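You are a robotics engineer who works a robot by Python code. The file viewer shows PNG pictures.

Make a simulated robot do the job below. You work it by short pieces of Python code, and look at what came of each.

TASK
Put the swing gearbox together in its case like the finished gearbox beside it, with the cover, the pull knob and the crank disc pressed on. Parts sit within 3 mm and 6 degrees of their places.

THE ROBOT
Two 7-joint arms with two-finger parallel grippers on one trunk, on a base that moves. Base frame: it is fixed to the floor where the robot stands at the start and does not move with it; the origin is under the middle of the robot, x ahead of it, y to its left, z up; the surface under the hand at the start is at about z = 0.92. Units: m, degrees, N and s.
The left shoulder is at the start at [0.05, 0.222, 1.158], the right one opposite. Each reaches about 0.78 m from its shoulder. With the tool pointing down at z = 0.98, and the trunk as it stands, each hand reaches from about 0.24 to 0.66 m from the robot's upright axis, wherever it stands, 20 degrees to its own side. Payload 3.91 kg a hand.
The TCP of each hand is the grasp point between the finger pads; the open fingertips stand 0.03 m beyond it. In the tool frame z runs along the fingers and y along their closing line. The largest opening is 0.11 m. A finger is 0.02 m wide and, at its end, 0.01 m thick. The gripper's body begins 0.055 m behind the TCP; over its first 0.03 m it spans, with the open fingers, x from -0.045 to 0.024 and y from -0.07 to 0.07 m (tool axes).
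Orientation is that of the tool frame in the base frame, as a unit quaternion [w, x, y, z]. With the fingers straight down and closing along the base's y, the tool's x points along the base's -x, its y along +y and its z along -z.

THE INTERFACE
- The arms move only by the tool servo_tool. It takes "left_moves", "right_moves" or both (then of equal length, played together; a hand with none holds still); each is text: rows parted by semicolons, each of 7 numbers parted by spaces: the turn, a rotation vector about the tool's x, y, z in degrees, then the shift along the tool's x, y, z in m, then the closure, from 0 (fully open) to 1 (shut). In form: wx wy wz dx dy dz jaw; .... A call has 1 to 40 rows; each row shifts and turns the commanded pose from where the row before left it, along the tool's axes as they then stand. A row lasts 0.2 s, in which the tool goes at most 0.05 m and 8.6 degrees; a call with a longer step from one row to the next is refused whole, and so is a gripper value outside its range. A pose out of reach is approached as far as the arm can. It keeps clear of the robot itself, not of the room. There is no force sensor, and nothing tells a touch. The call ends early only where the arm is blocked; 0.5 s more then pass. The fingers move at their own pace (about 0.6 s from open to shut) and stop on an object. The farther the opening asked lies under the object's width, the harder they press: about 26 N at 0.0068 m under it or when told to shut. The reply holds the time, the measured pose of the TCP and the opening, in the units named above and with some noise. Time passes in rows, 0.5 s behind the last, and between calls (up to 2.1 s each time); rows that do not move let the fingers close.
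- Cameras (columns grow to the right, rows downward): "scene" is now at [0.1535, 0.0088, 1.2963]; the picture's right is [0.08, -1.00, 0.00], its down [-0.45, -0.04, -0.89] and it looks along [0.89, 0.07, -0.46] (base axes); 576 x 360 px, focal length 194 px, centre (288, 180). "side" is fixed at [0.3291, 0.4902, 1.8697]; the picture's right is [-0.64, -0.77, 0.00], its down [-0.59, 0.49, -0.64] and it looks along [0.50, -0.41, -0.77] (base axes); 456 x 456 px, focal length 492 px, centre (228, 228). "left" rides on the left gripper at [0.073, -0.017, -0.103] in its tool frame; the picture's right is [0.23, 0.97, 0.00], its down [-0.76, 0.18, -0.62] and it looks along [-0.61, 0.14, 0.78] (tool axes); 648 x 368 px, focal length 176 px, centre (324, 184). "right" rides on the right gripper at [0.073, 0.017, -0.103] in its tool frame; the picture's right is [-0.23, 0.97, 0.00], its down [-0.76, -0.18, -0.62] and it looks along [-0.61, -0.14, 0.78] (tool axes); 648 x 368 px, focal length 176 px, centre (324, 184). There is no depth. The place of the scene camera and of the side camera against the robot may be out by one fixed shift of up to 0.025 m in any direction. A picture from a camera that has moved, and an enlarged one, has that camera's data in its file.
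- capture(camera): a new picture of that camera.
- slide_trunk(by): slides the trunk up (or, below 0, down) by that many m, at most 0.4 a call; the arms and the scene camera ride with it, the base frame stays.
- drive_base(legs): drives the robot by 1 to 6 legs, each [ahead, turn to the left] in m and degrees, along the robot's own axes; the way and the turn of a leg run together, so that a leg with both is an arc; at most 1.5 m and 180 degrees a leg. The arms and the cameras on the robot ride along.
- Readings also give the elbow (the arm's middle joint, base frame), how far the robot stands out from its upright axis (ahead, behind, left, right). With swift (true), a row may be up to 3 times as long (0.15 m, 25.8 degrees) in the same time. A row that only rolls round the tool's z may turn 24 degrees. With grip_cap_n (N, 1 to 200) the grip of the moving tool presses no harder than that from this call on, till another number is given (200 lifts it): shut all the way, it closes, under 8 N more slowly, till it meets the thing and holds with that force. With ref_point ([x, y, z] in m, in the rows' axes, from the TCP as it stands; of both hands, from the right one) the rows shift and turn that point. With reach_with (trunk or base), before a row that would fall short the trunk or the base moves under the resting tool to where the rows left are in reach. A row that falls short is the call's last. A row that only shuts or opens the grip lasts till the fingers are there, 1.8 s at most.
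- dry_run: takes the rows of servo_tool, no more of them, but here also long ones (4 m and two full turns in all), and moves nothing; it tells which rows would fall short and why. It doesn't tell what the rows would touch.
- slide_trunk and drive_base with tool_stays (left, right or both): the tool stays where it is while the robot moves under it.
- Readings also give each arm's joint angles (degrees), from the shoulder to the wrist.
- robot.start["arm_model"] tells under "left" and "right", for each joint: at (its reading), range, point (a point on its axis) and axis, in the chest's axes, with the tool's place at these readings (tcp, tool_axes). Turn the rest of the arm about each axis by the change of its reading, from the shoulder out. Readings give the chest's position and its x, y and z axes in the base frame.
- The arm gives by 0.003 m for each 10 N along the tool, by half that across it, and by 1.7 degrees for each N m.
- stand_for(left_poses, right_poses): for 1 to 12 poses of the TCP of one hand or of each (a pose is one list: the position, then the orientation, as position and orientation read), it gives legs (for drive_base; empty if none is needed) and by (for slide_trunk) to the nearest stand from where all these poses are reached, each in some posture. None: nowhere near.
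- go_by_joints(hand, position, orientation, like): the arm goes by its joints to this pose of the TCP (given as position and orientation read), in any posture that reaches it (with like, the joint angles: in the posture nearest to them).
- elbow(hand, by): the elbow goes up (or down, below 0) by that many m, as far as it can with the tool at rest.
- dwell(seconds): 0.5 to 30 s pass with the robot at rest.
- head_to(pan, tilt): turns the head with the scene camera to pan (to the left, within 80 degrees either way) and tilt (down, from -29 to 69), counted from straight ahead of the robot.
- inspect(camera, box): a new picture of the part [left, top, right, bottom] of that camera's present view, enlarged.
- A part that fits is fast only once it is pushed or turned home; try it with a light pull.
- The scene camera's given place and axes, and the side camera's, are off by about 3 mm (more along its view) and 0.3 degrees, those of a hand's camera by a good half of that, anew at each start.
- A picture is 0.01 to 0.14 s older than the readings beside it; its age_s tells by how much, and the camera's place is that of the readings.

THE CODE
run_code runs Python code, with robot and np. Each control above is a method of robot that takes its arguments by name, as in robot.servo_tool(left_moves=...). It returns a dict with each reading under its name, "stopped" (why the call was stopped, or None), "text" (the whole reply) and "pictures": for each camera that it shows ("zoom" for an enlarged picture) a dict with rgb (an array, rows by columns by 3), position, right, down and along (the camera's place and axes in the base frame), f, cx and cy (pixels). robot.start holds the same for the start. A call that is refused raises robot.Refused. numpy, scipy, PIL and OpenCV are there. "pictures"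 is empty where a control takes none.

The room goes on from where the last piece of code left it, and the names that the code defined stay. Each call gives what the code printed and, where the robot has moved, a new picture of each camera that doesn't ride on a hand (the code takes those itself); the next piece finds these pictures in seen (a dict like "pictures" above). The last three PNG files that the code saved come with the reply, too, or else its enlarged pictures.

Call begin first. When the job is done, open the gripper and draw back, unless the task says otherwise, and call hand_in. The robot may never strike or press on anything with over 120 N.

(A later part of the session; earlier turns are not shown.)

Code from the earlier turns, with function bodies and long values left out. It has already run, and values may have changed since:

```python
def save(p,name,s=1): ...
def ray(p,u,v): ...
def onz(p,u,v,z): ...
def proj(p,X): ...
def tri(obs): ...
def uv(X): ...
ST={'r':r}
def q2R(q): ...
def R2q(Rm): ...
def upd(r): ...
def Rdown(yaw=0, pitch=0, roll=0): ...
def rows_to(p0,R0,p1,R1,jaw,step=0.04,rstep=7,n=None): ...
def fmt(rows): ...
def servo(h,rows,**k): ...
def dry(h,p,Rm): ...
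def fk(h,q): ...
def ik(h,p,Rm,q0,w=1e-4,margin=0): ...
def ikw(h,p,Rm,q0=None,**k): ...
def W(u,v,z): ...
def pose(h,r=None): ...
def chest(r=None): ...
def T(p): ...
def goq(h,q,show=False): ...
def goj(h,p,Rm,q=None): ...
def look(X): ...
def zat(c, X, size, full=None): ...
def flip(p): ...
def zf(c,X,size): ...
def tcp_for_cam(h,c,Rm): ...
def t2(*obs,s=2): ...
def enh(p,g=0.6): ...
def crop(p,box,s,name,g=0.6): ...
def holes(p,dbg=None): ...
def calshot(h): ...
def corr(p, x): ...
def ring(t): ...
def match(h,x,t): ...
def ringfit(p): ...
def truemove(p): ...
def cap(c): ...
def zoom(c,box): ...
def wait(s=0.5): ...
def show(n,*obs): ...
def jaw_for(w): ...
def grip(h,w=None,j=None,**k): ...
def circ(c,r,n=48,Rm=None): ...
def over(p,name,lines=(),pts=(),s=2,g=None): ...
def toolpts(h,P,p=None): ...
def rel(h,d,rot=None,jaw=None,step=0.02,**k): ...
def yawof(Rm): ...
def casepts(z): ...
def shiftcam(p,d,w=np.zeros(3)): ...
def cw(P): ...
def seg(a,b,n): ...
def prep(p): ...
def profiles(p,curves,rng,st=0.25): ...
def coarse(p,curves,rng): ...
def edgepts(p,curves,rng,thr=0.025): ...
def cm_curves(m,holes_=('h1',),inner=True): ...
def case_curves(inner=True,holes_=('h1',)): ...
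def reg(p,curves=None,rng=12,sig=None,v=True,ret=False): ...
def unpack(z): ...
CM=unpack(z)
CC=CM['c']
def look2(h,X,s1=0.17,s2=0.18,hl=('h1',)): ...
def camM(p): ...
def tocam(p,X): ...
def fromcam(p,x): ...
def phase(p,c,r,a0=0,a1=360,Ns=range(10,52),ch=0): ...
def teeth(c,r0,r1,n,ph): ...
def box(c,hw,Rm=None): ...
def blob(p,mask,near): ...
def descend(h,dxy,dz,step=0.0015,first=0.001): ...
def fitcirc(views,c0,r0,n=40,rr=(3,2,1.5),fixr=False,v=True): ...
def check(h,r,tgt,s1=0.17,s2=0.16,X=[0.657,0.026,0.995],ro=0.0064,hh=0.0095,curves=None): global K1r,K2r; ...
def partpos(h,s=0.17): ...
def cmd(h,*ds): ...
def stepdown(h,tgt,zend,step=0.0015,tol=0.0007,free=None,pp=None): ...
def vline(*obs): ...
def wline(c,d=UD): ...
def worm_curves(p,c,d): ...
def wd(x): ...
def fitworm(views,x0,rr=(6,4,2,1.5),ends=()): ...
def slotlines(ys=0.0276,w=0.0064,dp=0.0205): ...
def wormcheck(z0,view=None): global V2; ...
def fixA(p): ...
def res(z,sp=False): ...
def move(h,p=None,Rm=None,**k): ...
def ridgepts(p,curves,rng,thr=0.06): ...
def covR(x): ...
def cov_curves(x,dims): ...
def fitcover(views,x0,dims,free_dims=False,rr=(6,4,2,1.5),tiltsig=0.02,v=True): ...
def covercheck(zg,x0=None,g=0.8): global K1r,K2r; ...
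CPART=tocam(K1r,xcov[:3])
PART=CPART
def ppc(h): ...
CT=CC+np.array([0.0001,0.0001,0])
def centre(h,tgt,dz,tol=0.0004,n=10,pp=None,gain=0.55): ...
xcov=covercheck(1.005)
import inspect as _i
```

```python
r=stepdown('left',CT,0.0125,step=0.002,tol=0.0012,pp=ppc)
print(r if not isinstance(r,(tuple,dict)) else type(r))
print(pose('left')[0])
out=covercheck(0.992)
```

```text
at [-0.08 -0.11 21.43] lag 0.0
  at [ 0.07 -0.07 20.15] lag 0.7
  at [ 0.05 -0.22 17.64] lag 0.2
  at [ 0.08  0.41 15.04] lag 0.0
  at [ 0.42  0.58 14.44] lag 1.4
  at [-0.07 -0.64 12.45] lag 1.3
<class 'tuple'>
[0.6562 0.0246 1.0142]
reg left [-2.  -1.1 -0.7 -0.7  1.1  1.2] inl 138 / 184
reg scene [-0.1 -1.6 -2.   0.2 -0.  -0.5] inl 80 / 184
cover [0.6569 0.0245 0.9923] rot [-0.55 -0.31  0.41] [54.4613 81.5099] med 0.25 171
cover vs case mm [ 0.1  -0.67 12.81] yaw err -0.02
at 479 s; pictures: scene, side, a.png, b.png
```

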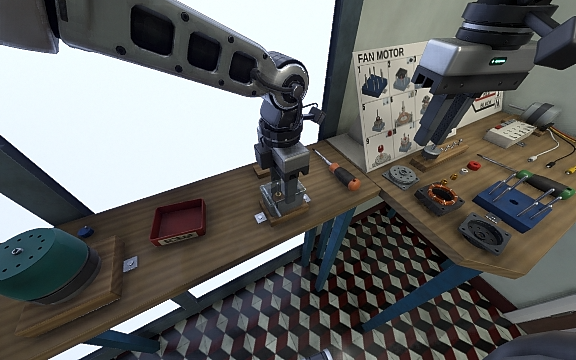

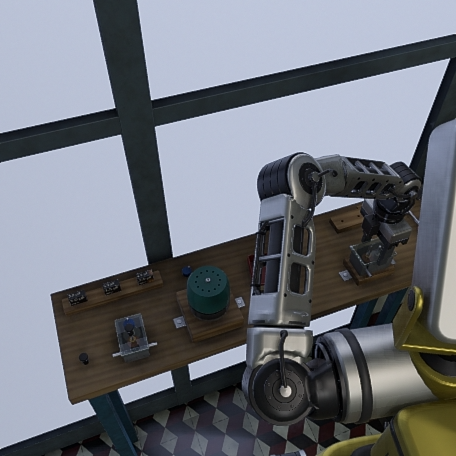

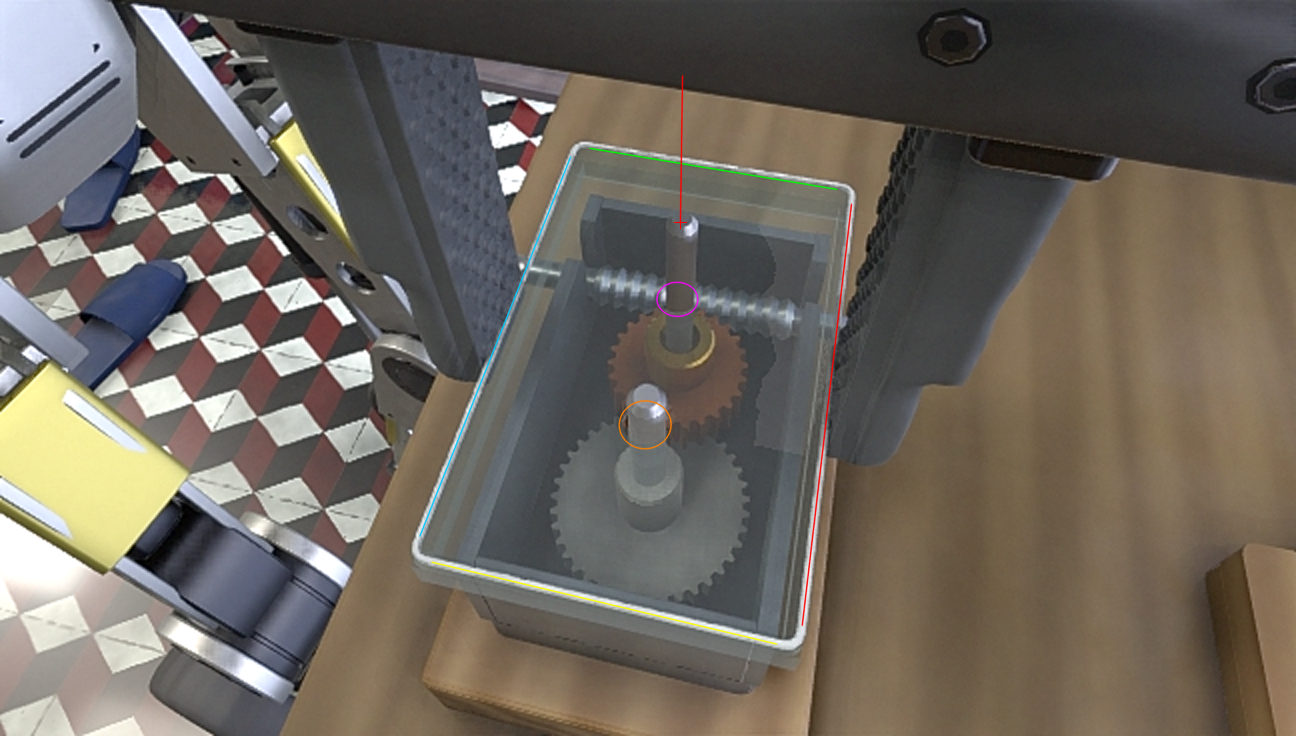

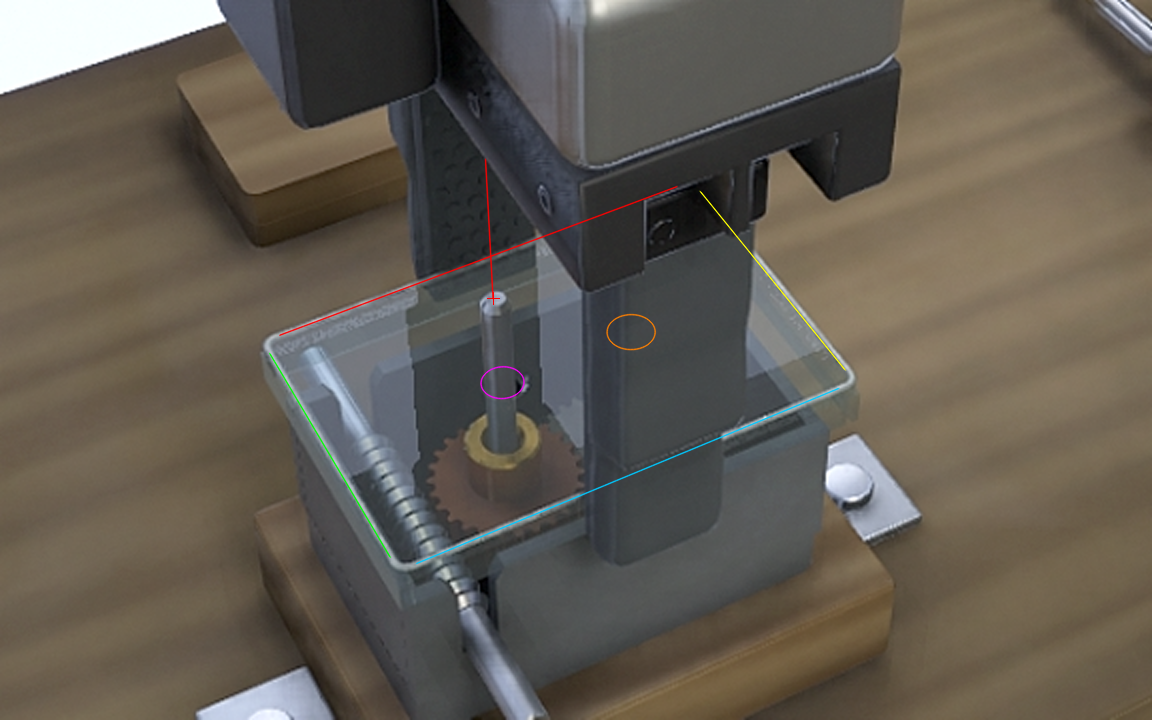

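```python
r=centre('left',CT,0.0120,0.0004,pp=ppc)
print(pose('left')[0])
```

```text
err [-0.07 -0.64  0.44]
  err [ 0.38  0.39 -0.78]
  err [-0.49  1.21 -0.11]
  err [-0.06 -0.63  0.3 ]
  err [-0.05 -0.63  0.32]
  err [-0.85 -0.06  0.24]
  err [ 0.42  0.47 -0.08]
  err [ 0.01 -0.64  0.27]
  err [ 0.05 -0.64  0.31]
  err [ 0.41  1.28 -0.57]
[0.6574 0.0249 1.0137]
at 488 s; pictures: scene, side, 1088_zoom.png, 1092_zoom.png, 1096_zoom.png
```

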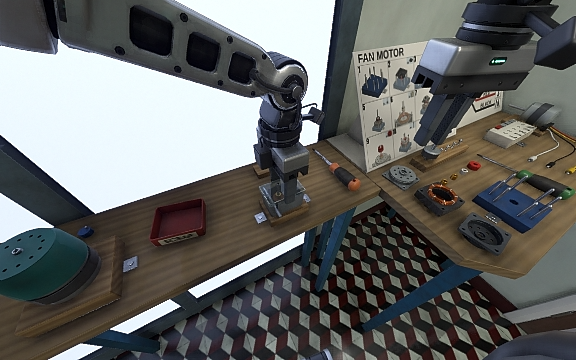

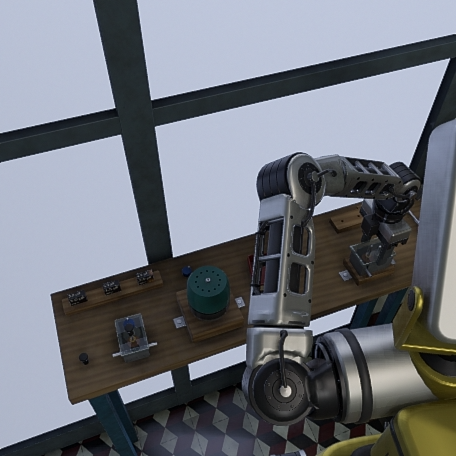

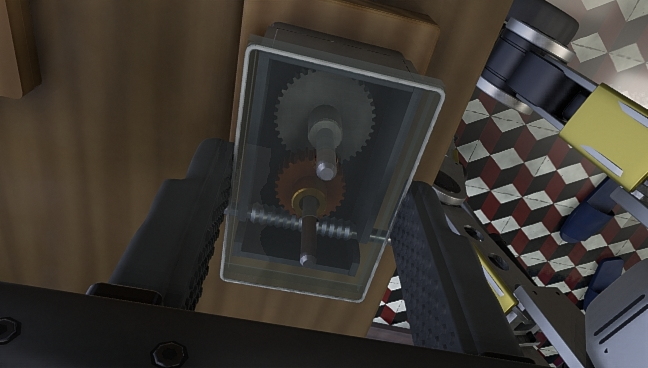

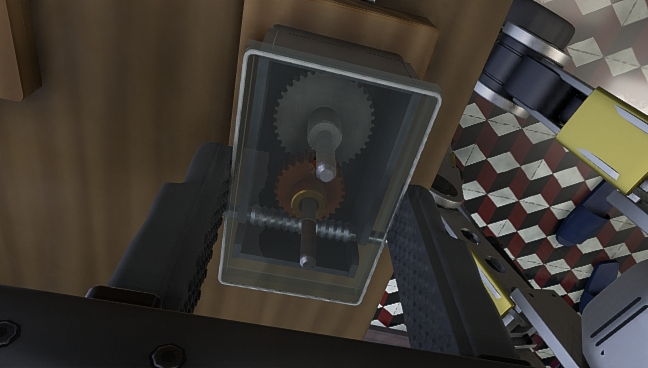

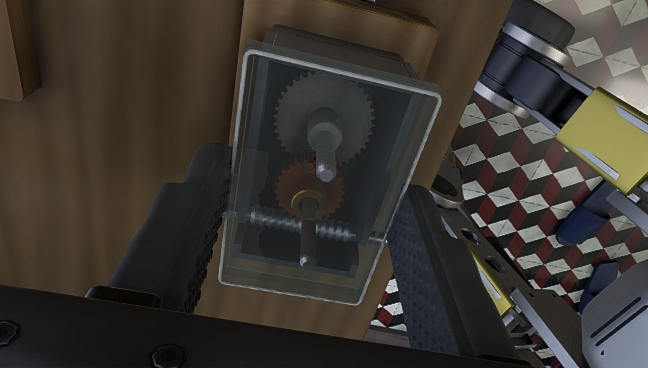

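```python
for i in range(8):
    X,_=ppc('left'); e=(X-CT)
    print(np.round(e*1000,2))
    if np.hypot(*e[:2])<0.00045: break
    d=-0.5*e; d[2]=0
    cmd('left',d)
```

```text
[ 0.41  1.28 11.41]
[ 0.16 -0.36 11.82]
at 489 s; pictures: scene, side, 1099_zoom.png, 1102_zoom.png
```

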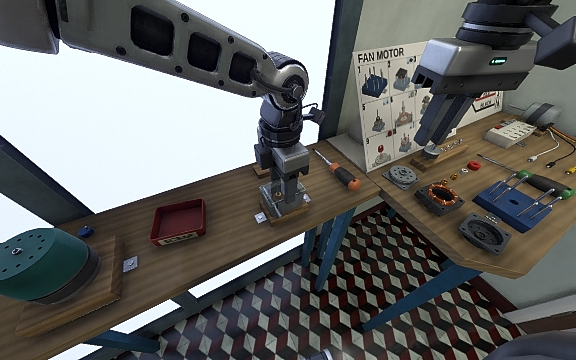

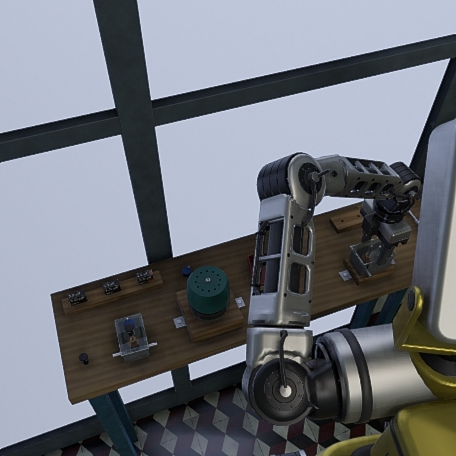

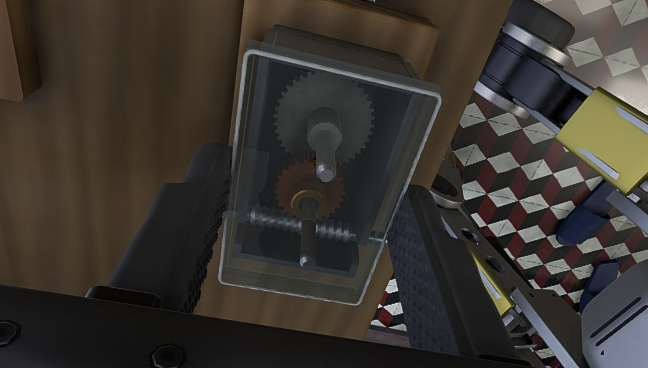

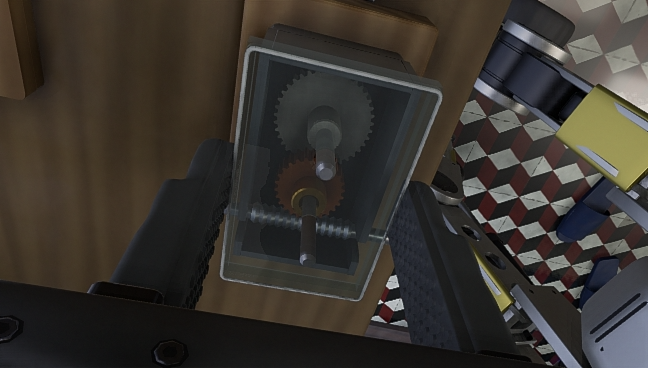

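```python
zc=11.82
for i in range(6):
    cmd('left',np.array([0,0,-0.0015])); zc-=1.5
    X,_=ppc('left'); e=(X-CT)*1000
    print(np.round(e,2),'lag',round(e[2]-zc,2), np.round(pose('left')[0],4))
    if e[2]-zc>2.2: break
out=covercheck(X[2])
```

```text
[-0.45 -1.35 10.43] lag 0.11 [0.6562 0.0235 1.0123]
[-0.5  -1.28  9.45] lag 0.63 [0.6563 0.0236 1.0107]
[-0.45 -0.98  8.23] lag 0.91 [0.6564 0.0236 1.0105]
[-0.45 -0.61  7.12] lag 1.3 [0.6556 0.0242 1.0076]
[-0.41 -0.09  4.42] lag 0.1 [0.656  0.0249 1.0047]
[-0.45  0.09  3.09] lag 0.27 [0.6573 0.0243 1.0056]
reg left [-2.  -0.6 -0.8 -0.6  1.1  1.2] inl 104 / 184
reg scene [-0.  -1.4 -1.7  0.1  0.2 -0.4] inl 96 / 184
cover [0.6564 0.0251 0.9838] rot [-0.43  0.21  0.47] [54.4613 81.5099] med 0.36 165
cover vs case mm [-0.36 -0.01  4.36] yaw err 0.10
at 492 s; pictures: scene, side, a.png, b.png
```

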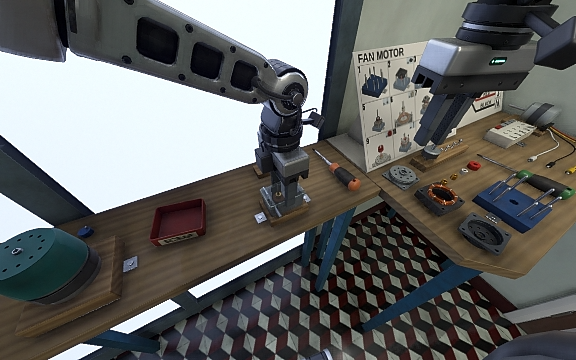

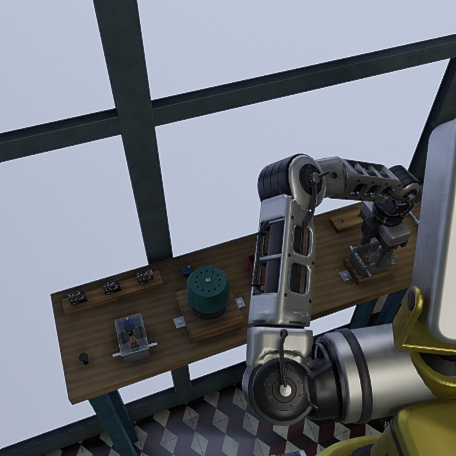

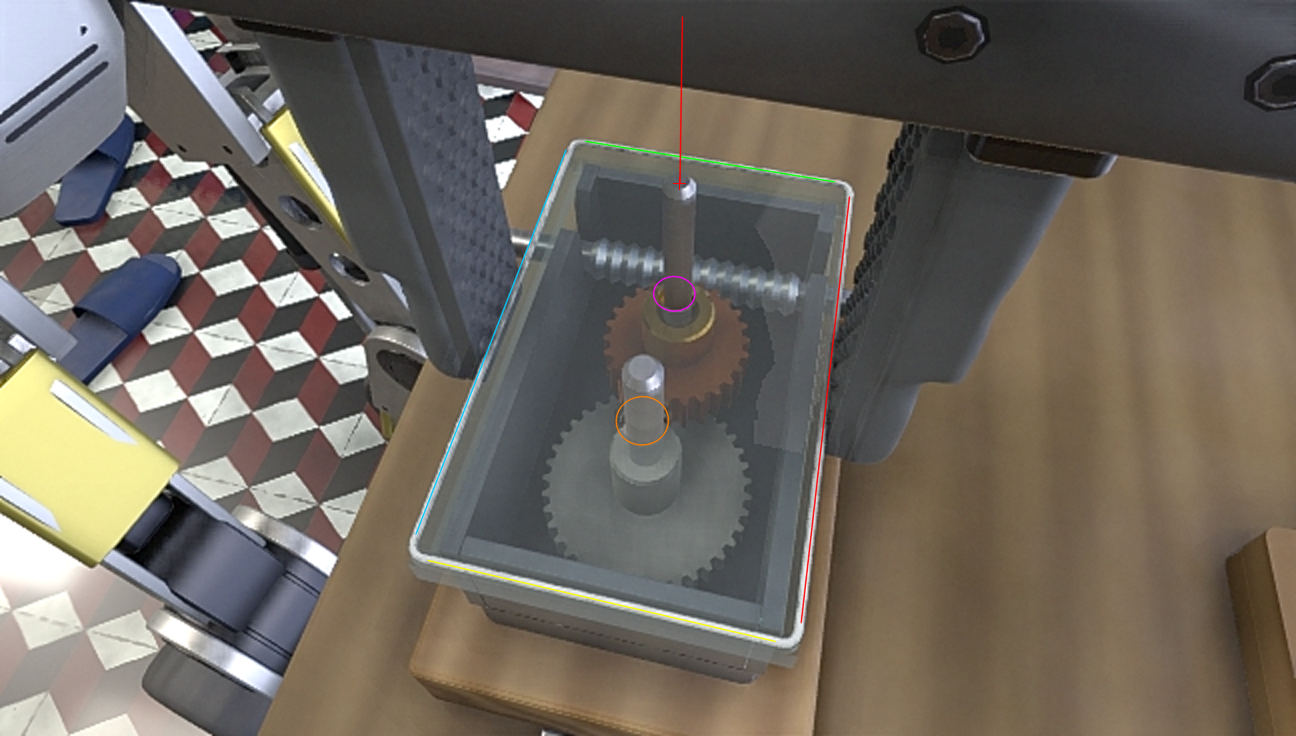

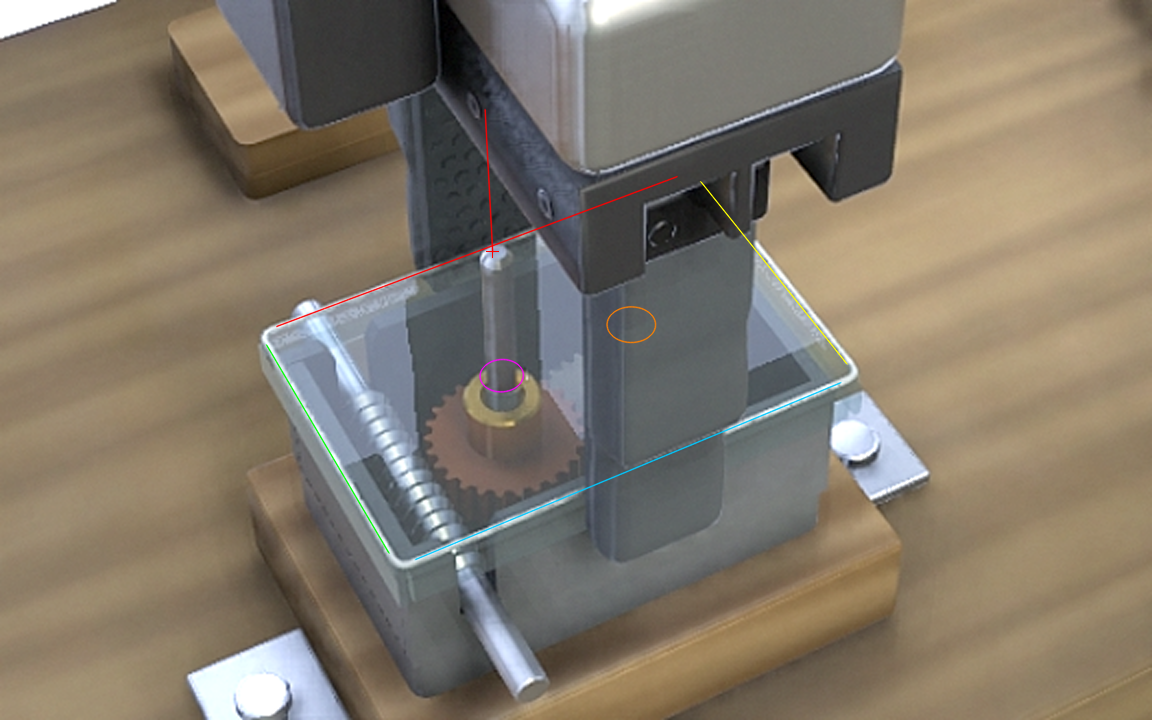

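```python
grip('left',0.075)
rel('left',np.array([0,0,0.016]),step=0.01)
grip('left',0.034)
p,Rm=pose('left'); print(p)
move('left',np.array([0.6568,0.0251,1.0175]),Rdown(89.5),step=0.005)
print(pose('left'), ST['r']['left_opening'] if 'left_opening' in ST['r'] else [k for k in ST['r']])
out=covercheck(0.9835,x0=np.r_[CC+[0,0,0.004],CM['a'],0,0])
```

```text
left opening 0.0752
left at [0.6573 0.0249 1.0206] tilt [0. 0.] yaw 89.3 open 0.0752
left opening 0.0338
[0.6571 0.0251 1.0209]
left at [0.655  0.0247 1.0171] err mm [-1.8 -0.4 -0.4] rot err [ 0.03 -0.16  0.45] open 0.0338
(array([0.655 , 0.0247, 1.0171]), Rotation.from_matrix(array([[-0.0009, -1.    ,  0.0028],
                            [-1.    ,  0.0009,  0.0005],
                            [-0.0005, -0.0028, -1.    ]]))) 0.0338
reg left [-1.4 -0.7 -0.6 -0.6  0.7  0.7] inl 95 / 184
reg scene [-0.2 -1.5 -1.8  0.1  0.3 -0.4] inl 106 / 184
cover [0.6565 0.0246 0.9824] rot [-0.7  -0.53 -0.  ] [54.4613 81.5099] med 0.22 162
cover vs case mm [-0.27 -0.58  2.89] yaw err -0.17
at 494 s; pictures: scene, side, a.png, b.png
```

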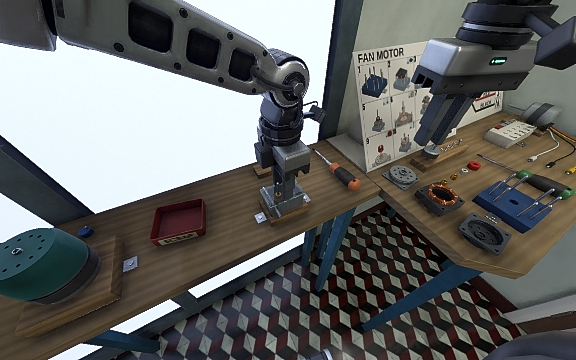

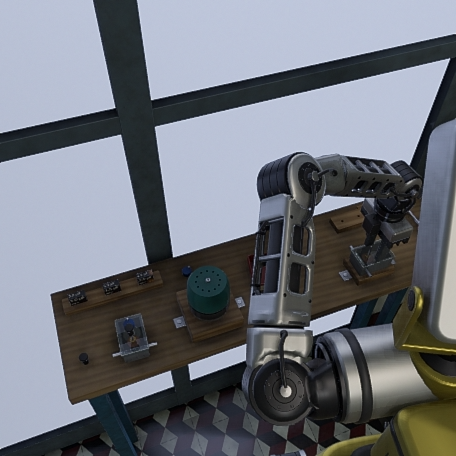

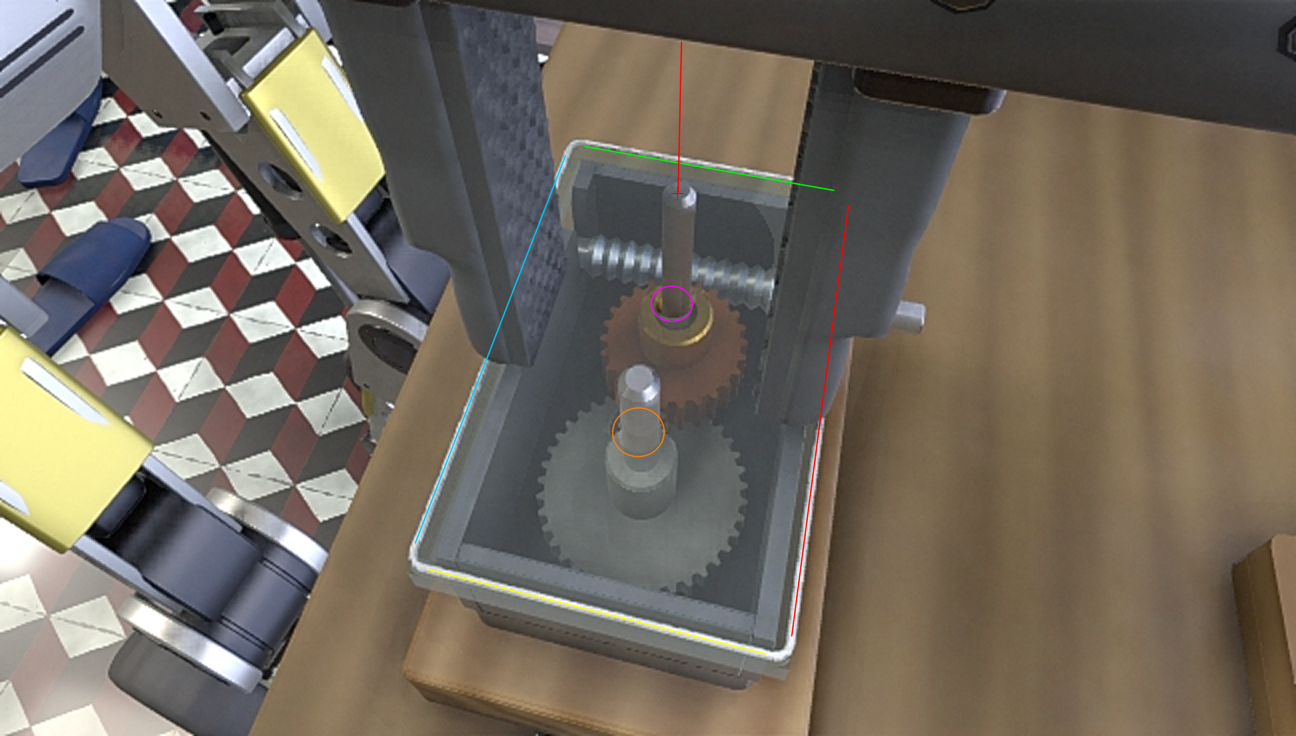

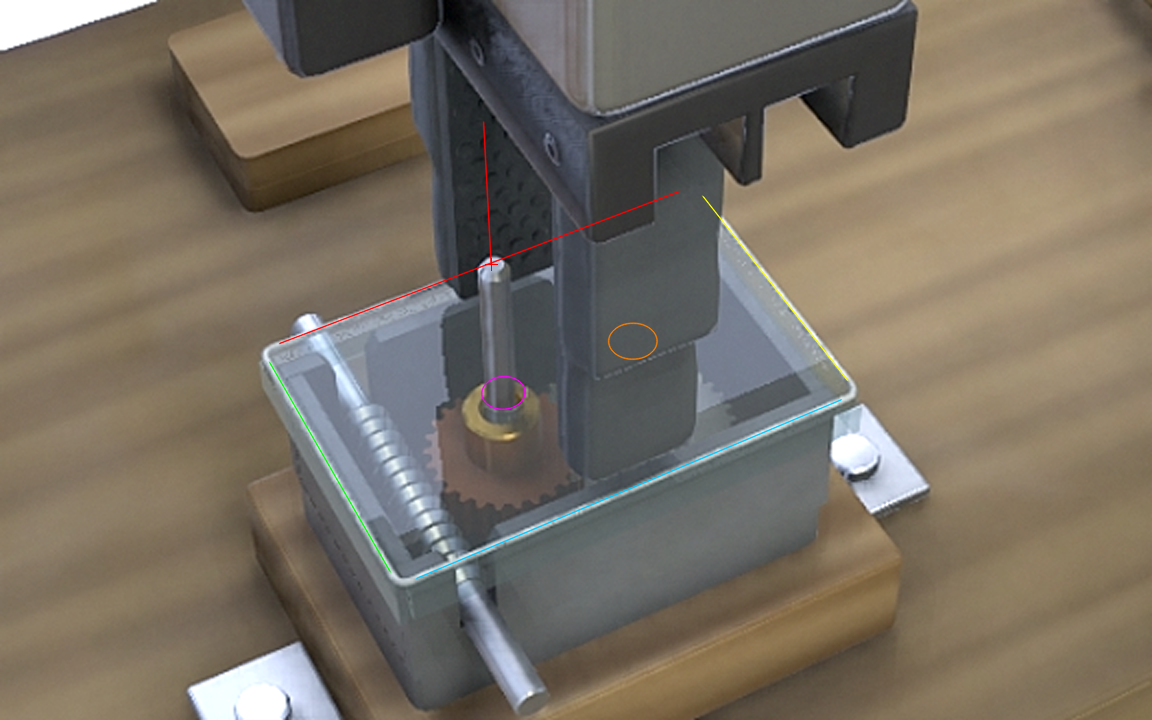

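```python
cmd('left',np.array([0.0012,0.0003,0]))
p0=pose('left')[0]; print(p0)
zc=p0[2]
for i in range(7):
    cmd('left',np.array([0,0,-0.0027])); zc-=0.0027
    p,Rm=pose('left')
    print(np.round(p,4),'lag mm',round((p[2]-zc)*1000,1),'~N',round((p[2]-zc)/0.0003), ST['r'].get('stopped'))
    if p[2]-zc>0.012: break
wait(0.6)
print(pose('left'))
out=covercheck(0.9824,x0=np.r_[CC+[0,0,0.003],CM['a'],0,0])
up=1.022-zc
cmd('left',*[np.array([0,0,up/4])]*4)
print(pose('left'))
```

```text
[0.658  0.0252 1.0163]
[0.6573 0.0248 1.0141] lag mm 0.5 ~N 2 None
[0.657  0.0245 1.0125] lag mm 1.6 ~N 5 None
[0.6571 0.0246 1.0125] lag mm 4.3 ~N 14 None
[0.6571 0.0246 1.0125] lag mm 7.0 ~N 23 None
[0.6571 0.0246 1.0124] lag mm 9.6 ~N 32 None
[0.657  0.0247 1.0124] lag mm 12.3 ~N 41 None
(array([0.6571, 0.0246, 1.0124]), Rotation.from_matrix(array([[-0.0025, -1.    ,  0.0021],
                            [-1.    ,  0.0025, -0.004 ],
                            [ 0.004 , -0.0021, -1.    ]])))
reg left [-0.7 -1.3 -1.2 -1.4  0.2  0.8] inl 90 / 184
reg scene [ 0.1 -1.3 -1.9  0.1  0.1 -0.4] inl 75 / 184
cover [0.6568 0.025  0.9826] rot [-0.61 -0.28  0.1 ] [54.4613 81.5099] med 0.28 168
cover vs case mm [ 0.03 -0.14  3.16] yaw err -0.08
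(array([0.6574, 0.0237, 1.0232]), Rotation.from_matrix(array([[-0.0025, -1.    ,  0.0016],
                            [-1.    ,  0.0025, -0.0012],
                            [ 0.0012, -0.0016, -1.    ]])))
at 499 s; pictures: scene, side, a.png, b.png
```

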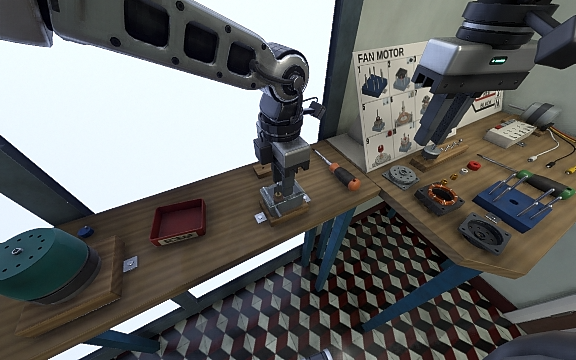

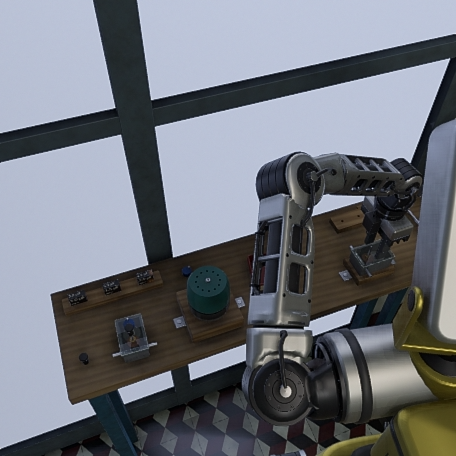

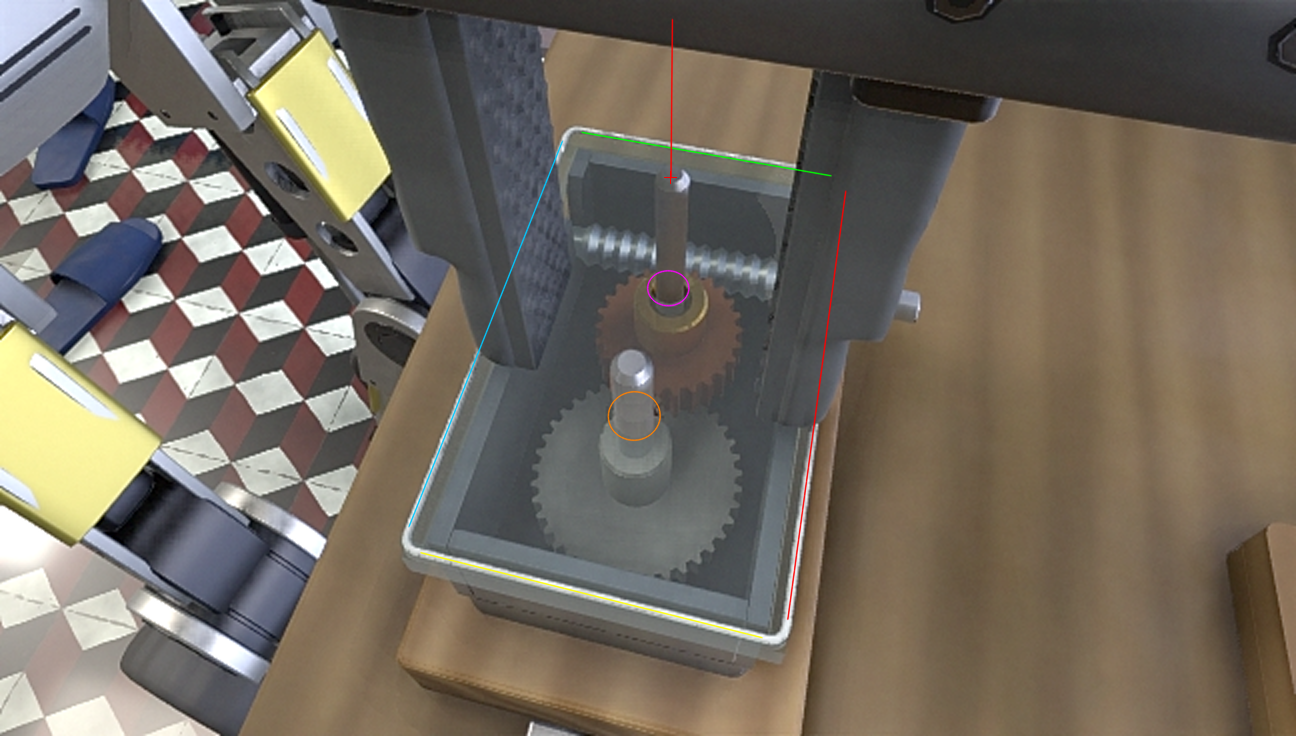

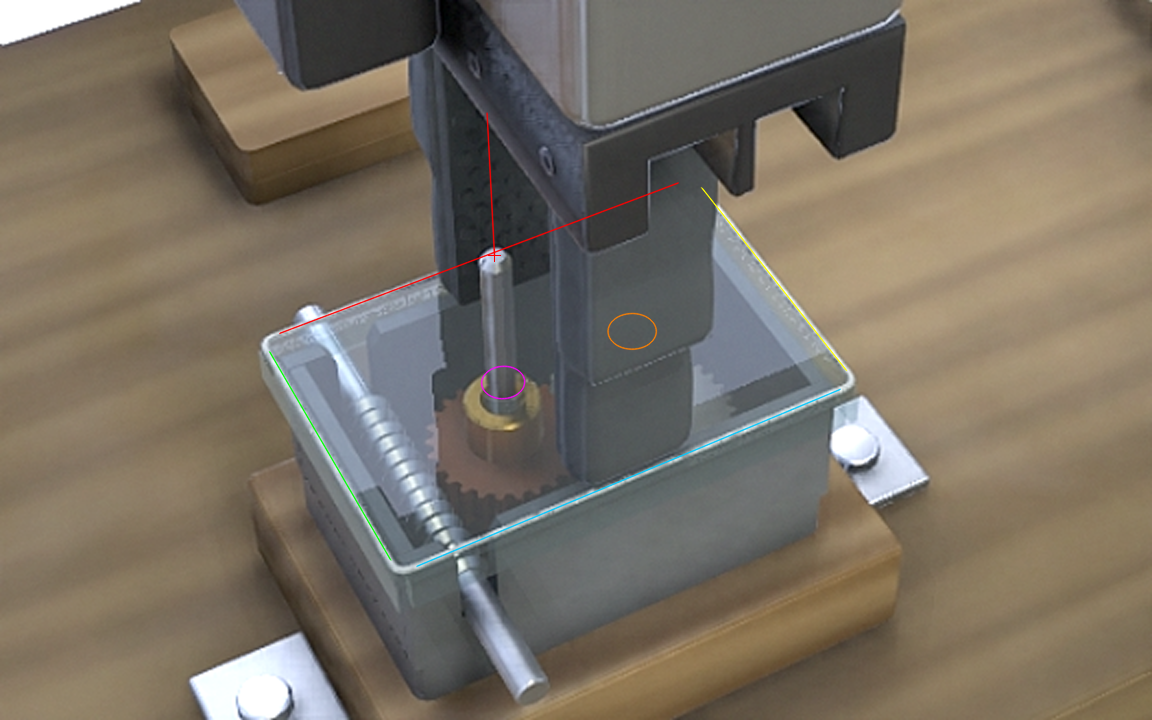

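```python
grip('left',0.068)
move('left',np.array([0.6568,0.0251,1.0045]),Rdown(89.5),step=0.006)
grip('left',j=1.0,grip_cap_n=3)
wait(0.6)
print(pose('left')[0],ST['r']['left_opening'])
cmd('left',np.array([0,0,0.002]),np.array([0,0,0.002]))
wait(0.6)
print(pose('left')[0],ST['r']['left_opening'])
out=covercheck(0.9824,x0=np.r_[CC+[0,0,0.004],CM['a'],0,0])
```

```text
left opening 0.0675
left at [0.6579 0.0246 1.0038] err mm [ 1.1 -0.5 -0.7] rot err [-0.13 -0.19 -0.22] open 0.0675
left opening 0.0554
[0.6563 0.0246 1.0038] 0.0554
[0.6568 0.0244 1.0072] 0.0554
reg left [-1.8 -0.9 -0.5 -0.6  0.9  1.2] inl 101 / 184
reg scene [ 1.4  1.  -3.3  0.7  0.3  0.1] inl 70 / 184
cover [0.6568 0.0254 0.9823] rot [-0.8   0.55  0.69] [54.4613 81.5099] med 0.39 172
cover vs case mm [0.08 0.21 2.84] yaw err -0.27
at 505 s; pictures: scene, side, a.png, b.png
```

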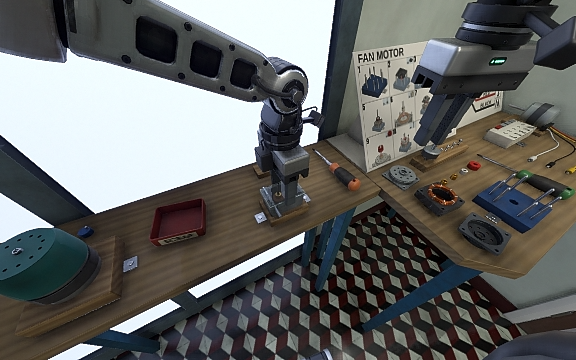

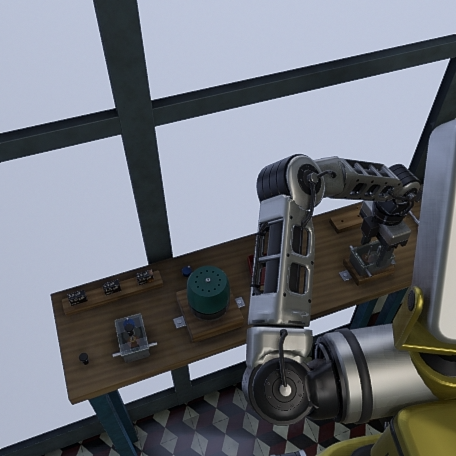

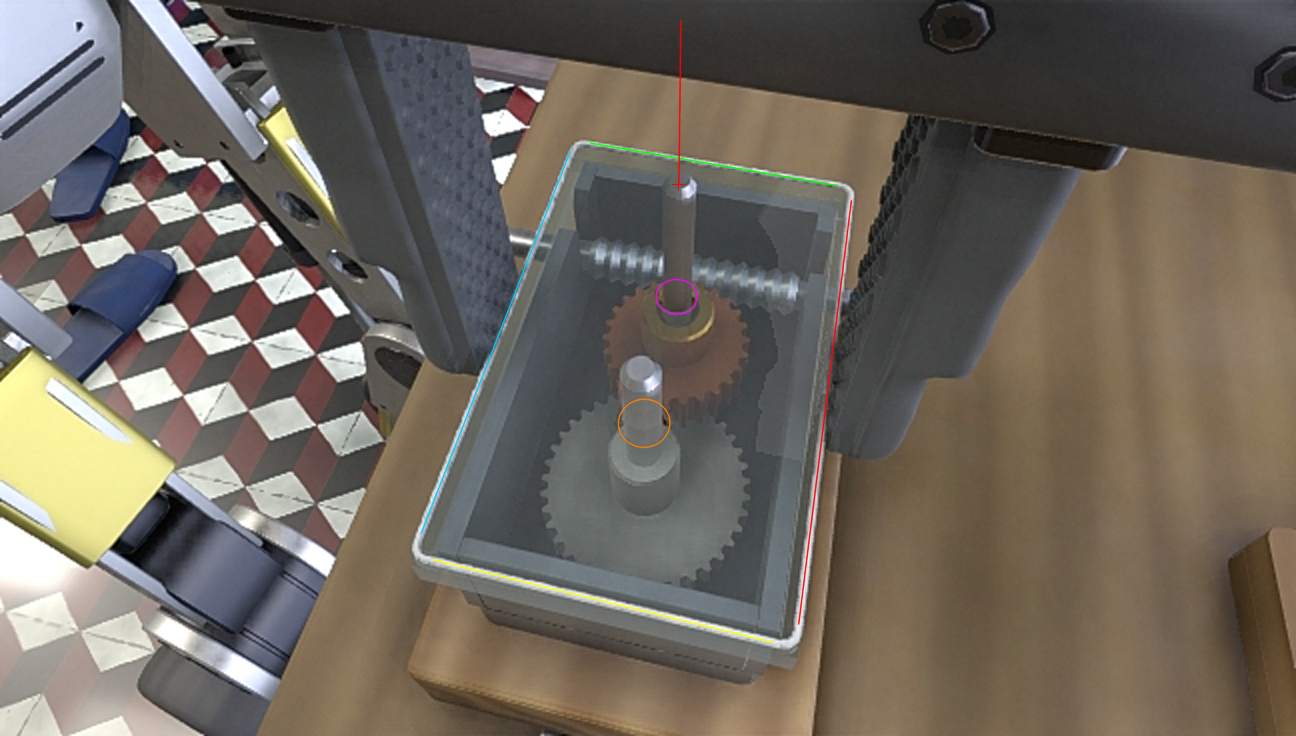

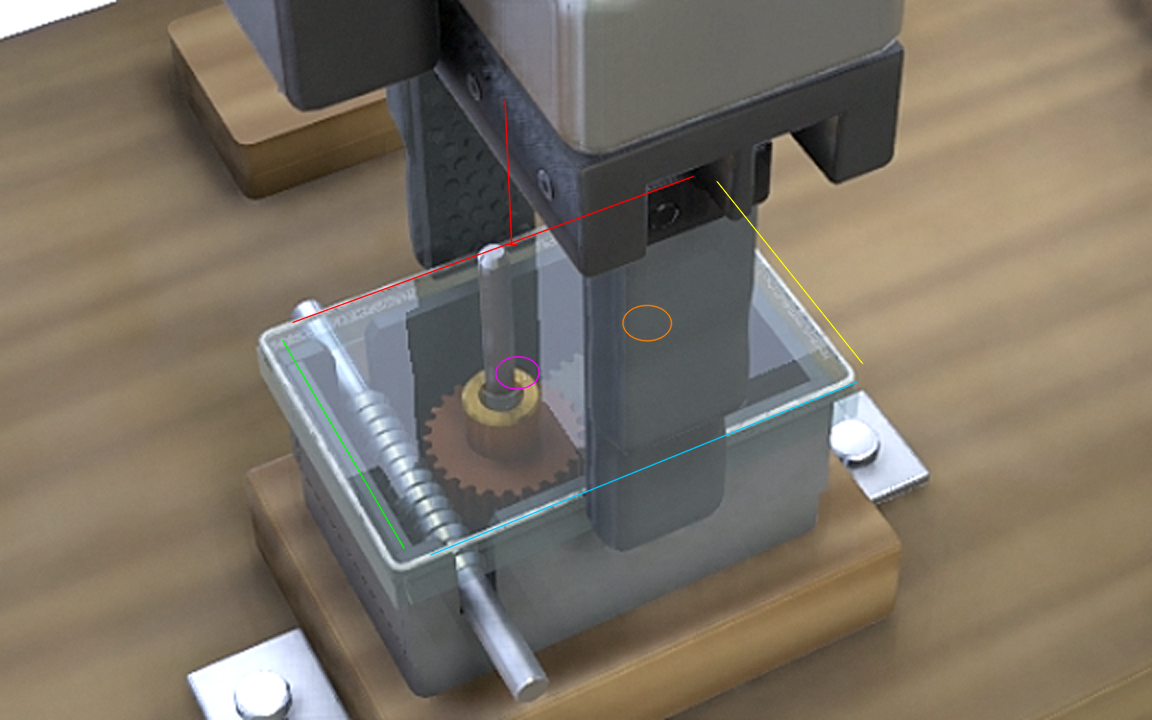

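```python
cmd('left',np.array([0,0,0.002]))
wait(0.6)
print(pose('left')[0],ST['r']['left_opening'])
out=covercheck(0.9824,x0=np.r_[CC+[0,0,0.004],CM['a'],0,0])
```

```text
[0.6577 0.0249 1.0088] 0.0554
reg left [-1.3 -1.1 -0.5 -0.7  0.7  1. ] inl 107 / 184
reg scene [-0.1 -1.3 -1.8  0.1  0.2 -0.3] inl 77 / 184
cover [0.6568 0.0252 0.9825] rot [-0.68  0.24  0.46] [54.4613 81.5099] med 0.25 179
cover vs case mm [0.01 0.08 2.98] yaw err -0.15
at 506 s; pictures: scene, side, a.png, b.png
```

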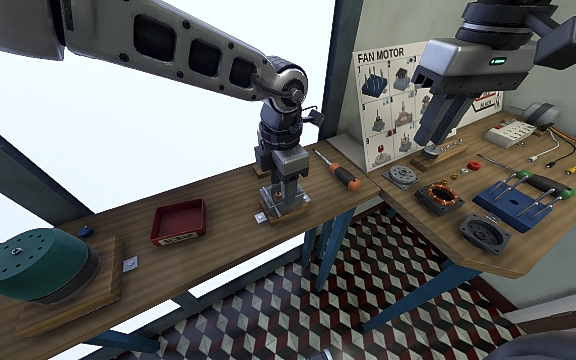

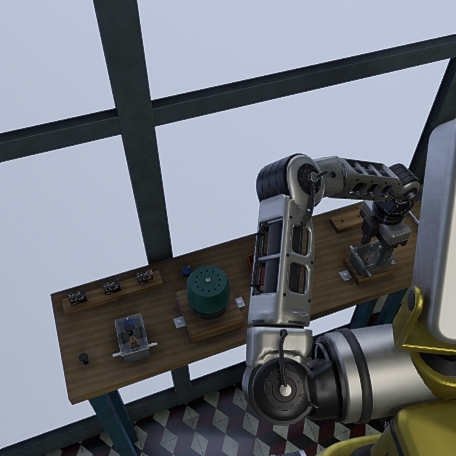

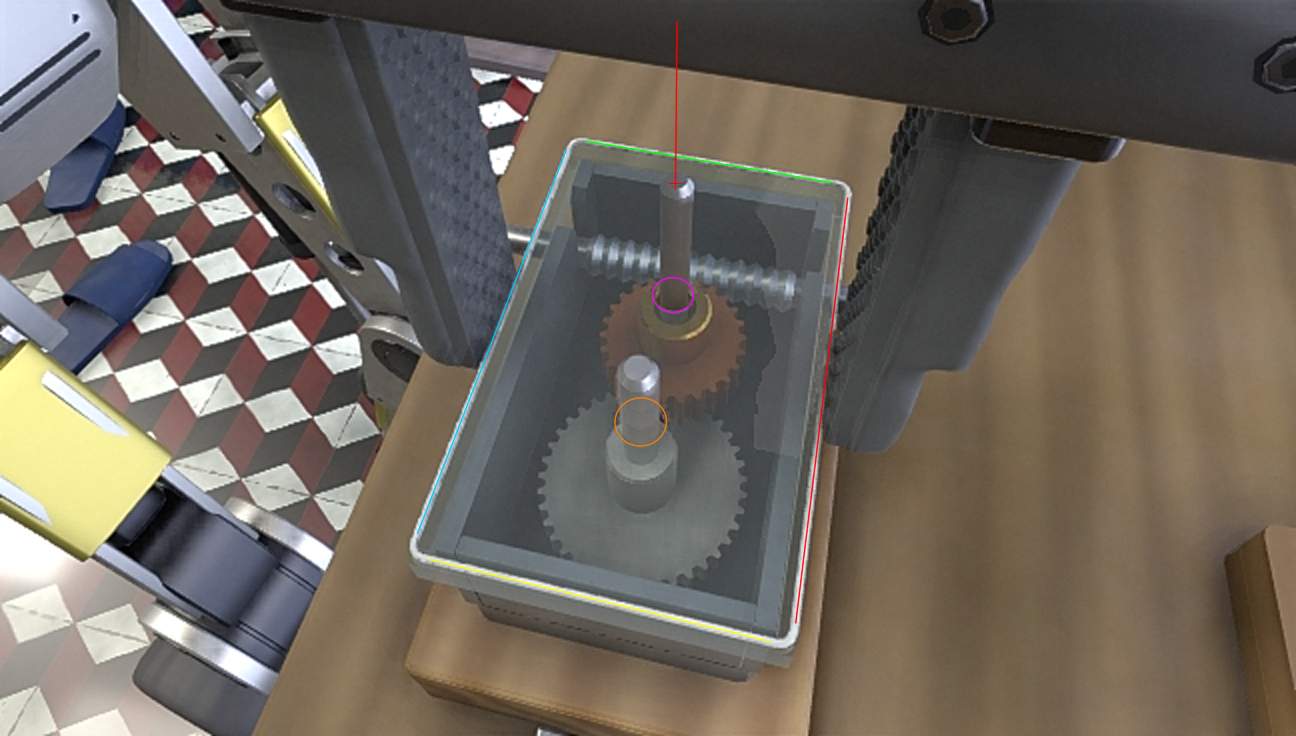

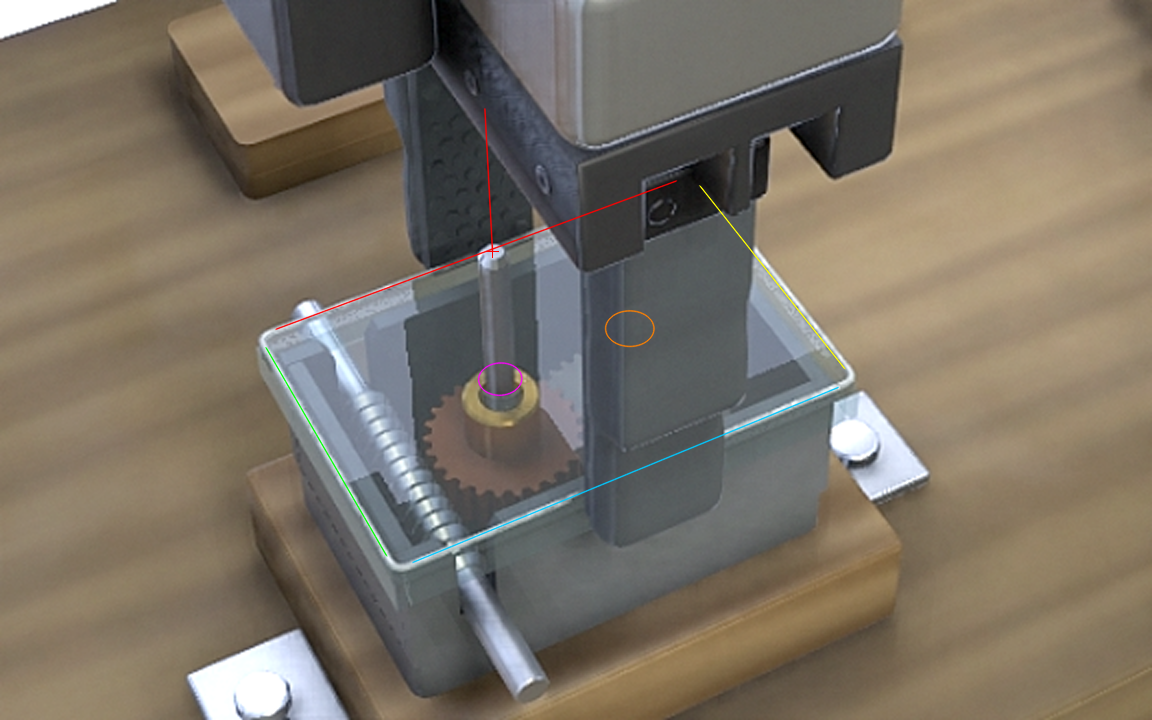

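```python
grip('left',0.07,grip_cap_n=200) if False else None
grip('left',0.07)
rel('left',np.array([0,0,0.11]),step=0.03)
grip('left',j=0.6,grip_cap_n=200)
r=ST['r']
print({k:r[k] for k in r if k not in('pictures','text','left','right')})
```

```text
left opening 0.0695
left at [0.6551 0.0247 1.1207] tilt [0.07 0.09] yaw 89.4 open 0.0695
left opening 0.0438
{'stopped': None, 't': 508.6, 'left_position': [0.6294, -0.1847, 1.1208], 'left_orientation': [0.001, -0.58, 0.814, 0.0], 'left_opening': 0.0438, 'left_joint angles': [126.5, -7.3, -113.7, 76.2, -46.7, 76.1, -8.5], 'left_elbow': [0.6641, 0.094, 1.3644], 'right_position': [0.4484, -0.3292, 1.1499], 'right_orientation': [-0.001, 0.331, 0.944, 0.003], 'right_opening': 0.0156, 'right_joint angles': [113.4, 76.2, -85.2, 122.6, -69.2, 109.7, -121.4], 'right_elbow': [0.19, -0.402, 1.2378], "left joints allow a turn about the tool's z of": [170.0, -140.0], 'trunk travel left (down, up)': [-0.441, 0.041], 'robot x, y, heading': [0.3299, 0.1045, -30.6], 'stands out': [0.46, 0.293, 0.293, 0.57], 'chest position': [0.3334, 0.1003, 1.1991], 'chest axes': [[0.8612, -0.5083, 0.0], [0.5083, 0.8612, 0.0], [0.0, 0.0, 1.0]], 'head pan, tilt': [-16.2, 45.2]}
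at 509 s; pictures: scene, side
```

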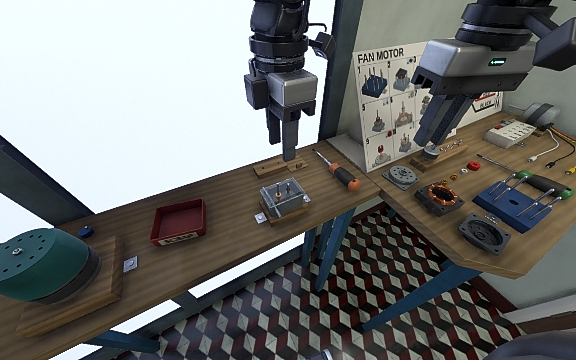

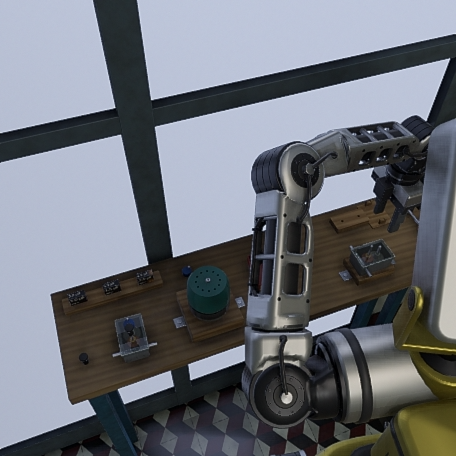

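```python
for yaw in (30,60,90):
    for P in ([0.67,0.68,1.08],[0.67,0.68,0.955],[0.797,0.422,0.955]):
        print(yaw,P,ikw('left',np.array(P),Rdown(yaw)))
look(np.array([0.67,0.68,0.935]))
KS=zat('scene',np.array([0.67,0.68,0.935]),0.2); save(enh(KS,0.7),'a.png',2)
KD=zat('side',np.array([0.67,0.68,0.935]),0.2); save(enh(KD,0.7),'b.png',2)
```

```text
30 [0.67, 0.68, 1.08] (array([ 116.9807,  103.4244,  -97.4686,  100.7788,  -92.6304,  109.6189,
       -140.6373]), np.float64(5.953839848526461e-05))
30 [0.67, 0.68, 0.955] (array([ 102.7404,  105.3001, -109.6226,  101.4801,  -94.7489,   83.5099,
       -140.925 ]), np.float64(6.283524089035381e-05))
30 [0.797, 0.422, 0.955] (array([ 116.4971,   52.3996, -137.9653,   96.1656,  -75.3865,   62.9496,
       -104.4672]), np.float64(4.449471013736601e-05))
60 [0.67, 0.68, 1.08] (array([ 117.1341,  103.4283,  -97.5873,  100.7768,  -92.6609,  109.6555,
       -110.6406]), np.float64(5.162083511638714e-05))
60 [0.67, 0.68, 0.955] (array([ 103.0361,  105.3273, -109.8374,  101.478 ,  -94.8148,   83.5949,
       -110.9337]), np.float64(5.500787561536834e-05))
60 [0.797, 0.422, 0.955] (array([ 118.0456,   51.2895, -140.5445,   96.1643,  -73.8636,   61.4931,
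        -74.9219]), np.float64(3.50441960819857e-05))
90 [0.67, 0.68, 1.08] (array([117.2974, 103.4332, -97.7131, 100.7751, -92.6934, 109.6949,
       -80.6445]), np.float64(4.504346760325275e-05))
90 [0.67, 0.68, 0.955] (array([ 103.3369,  105.356 , -110.0555,  101.4763,  -94.8822,   83.6818,
        -80.943 ]), np.float64(4.913215799870781e-05))
90 [0.797, 0.422, 0.955] (array([ 119.9651,   49.7165, -143.8762,   96.1639,  -71.738 ,   59.532 ,
        -45.621 ]), np.float64(2.9772204423846485e-05))
at 511 s; pictures: scene, side, a.png, b.png
```

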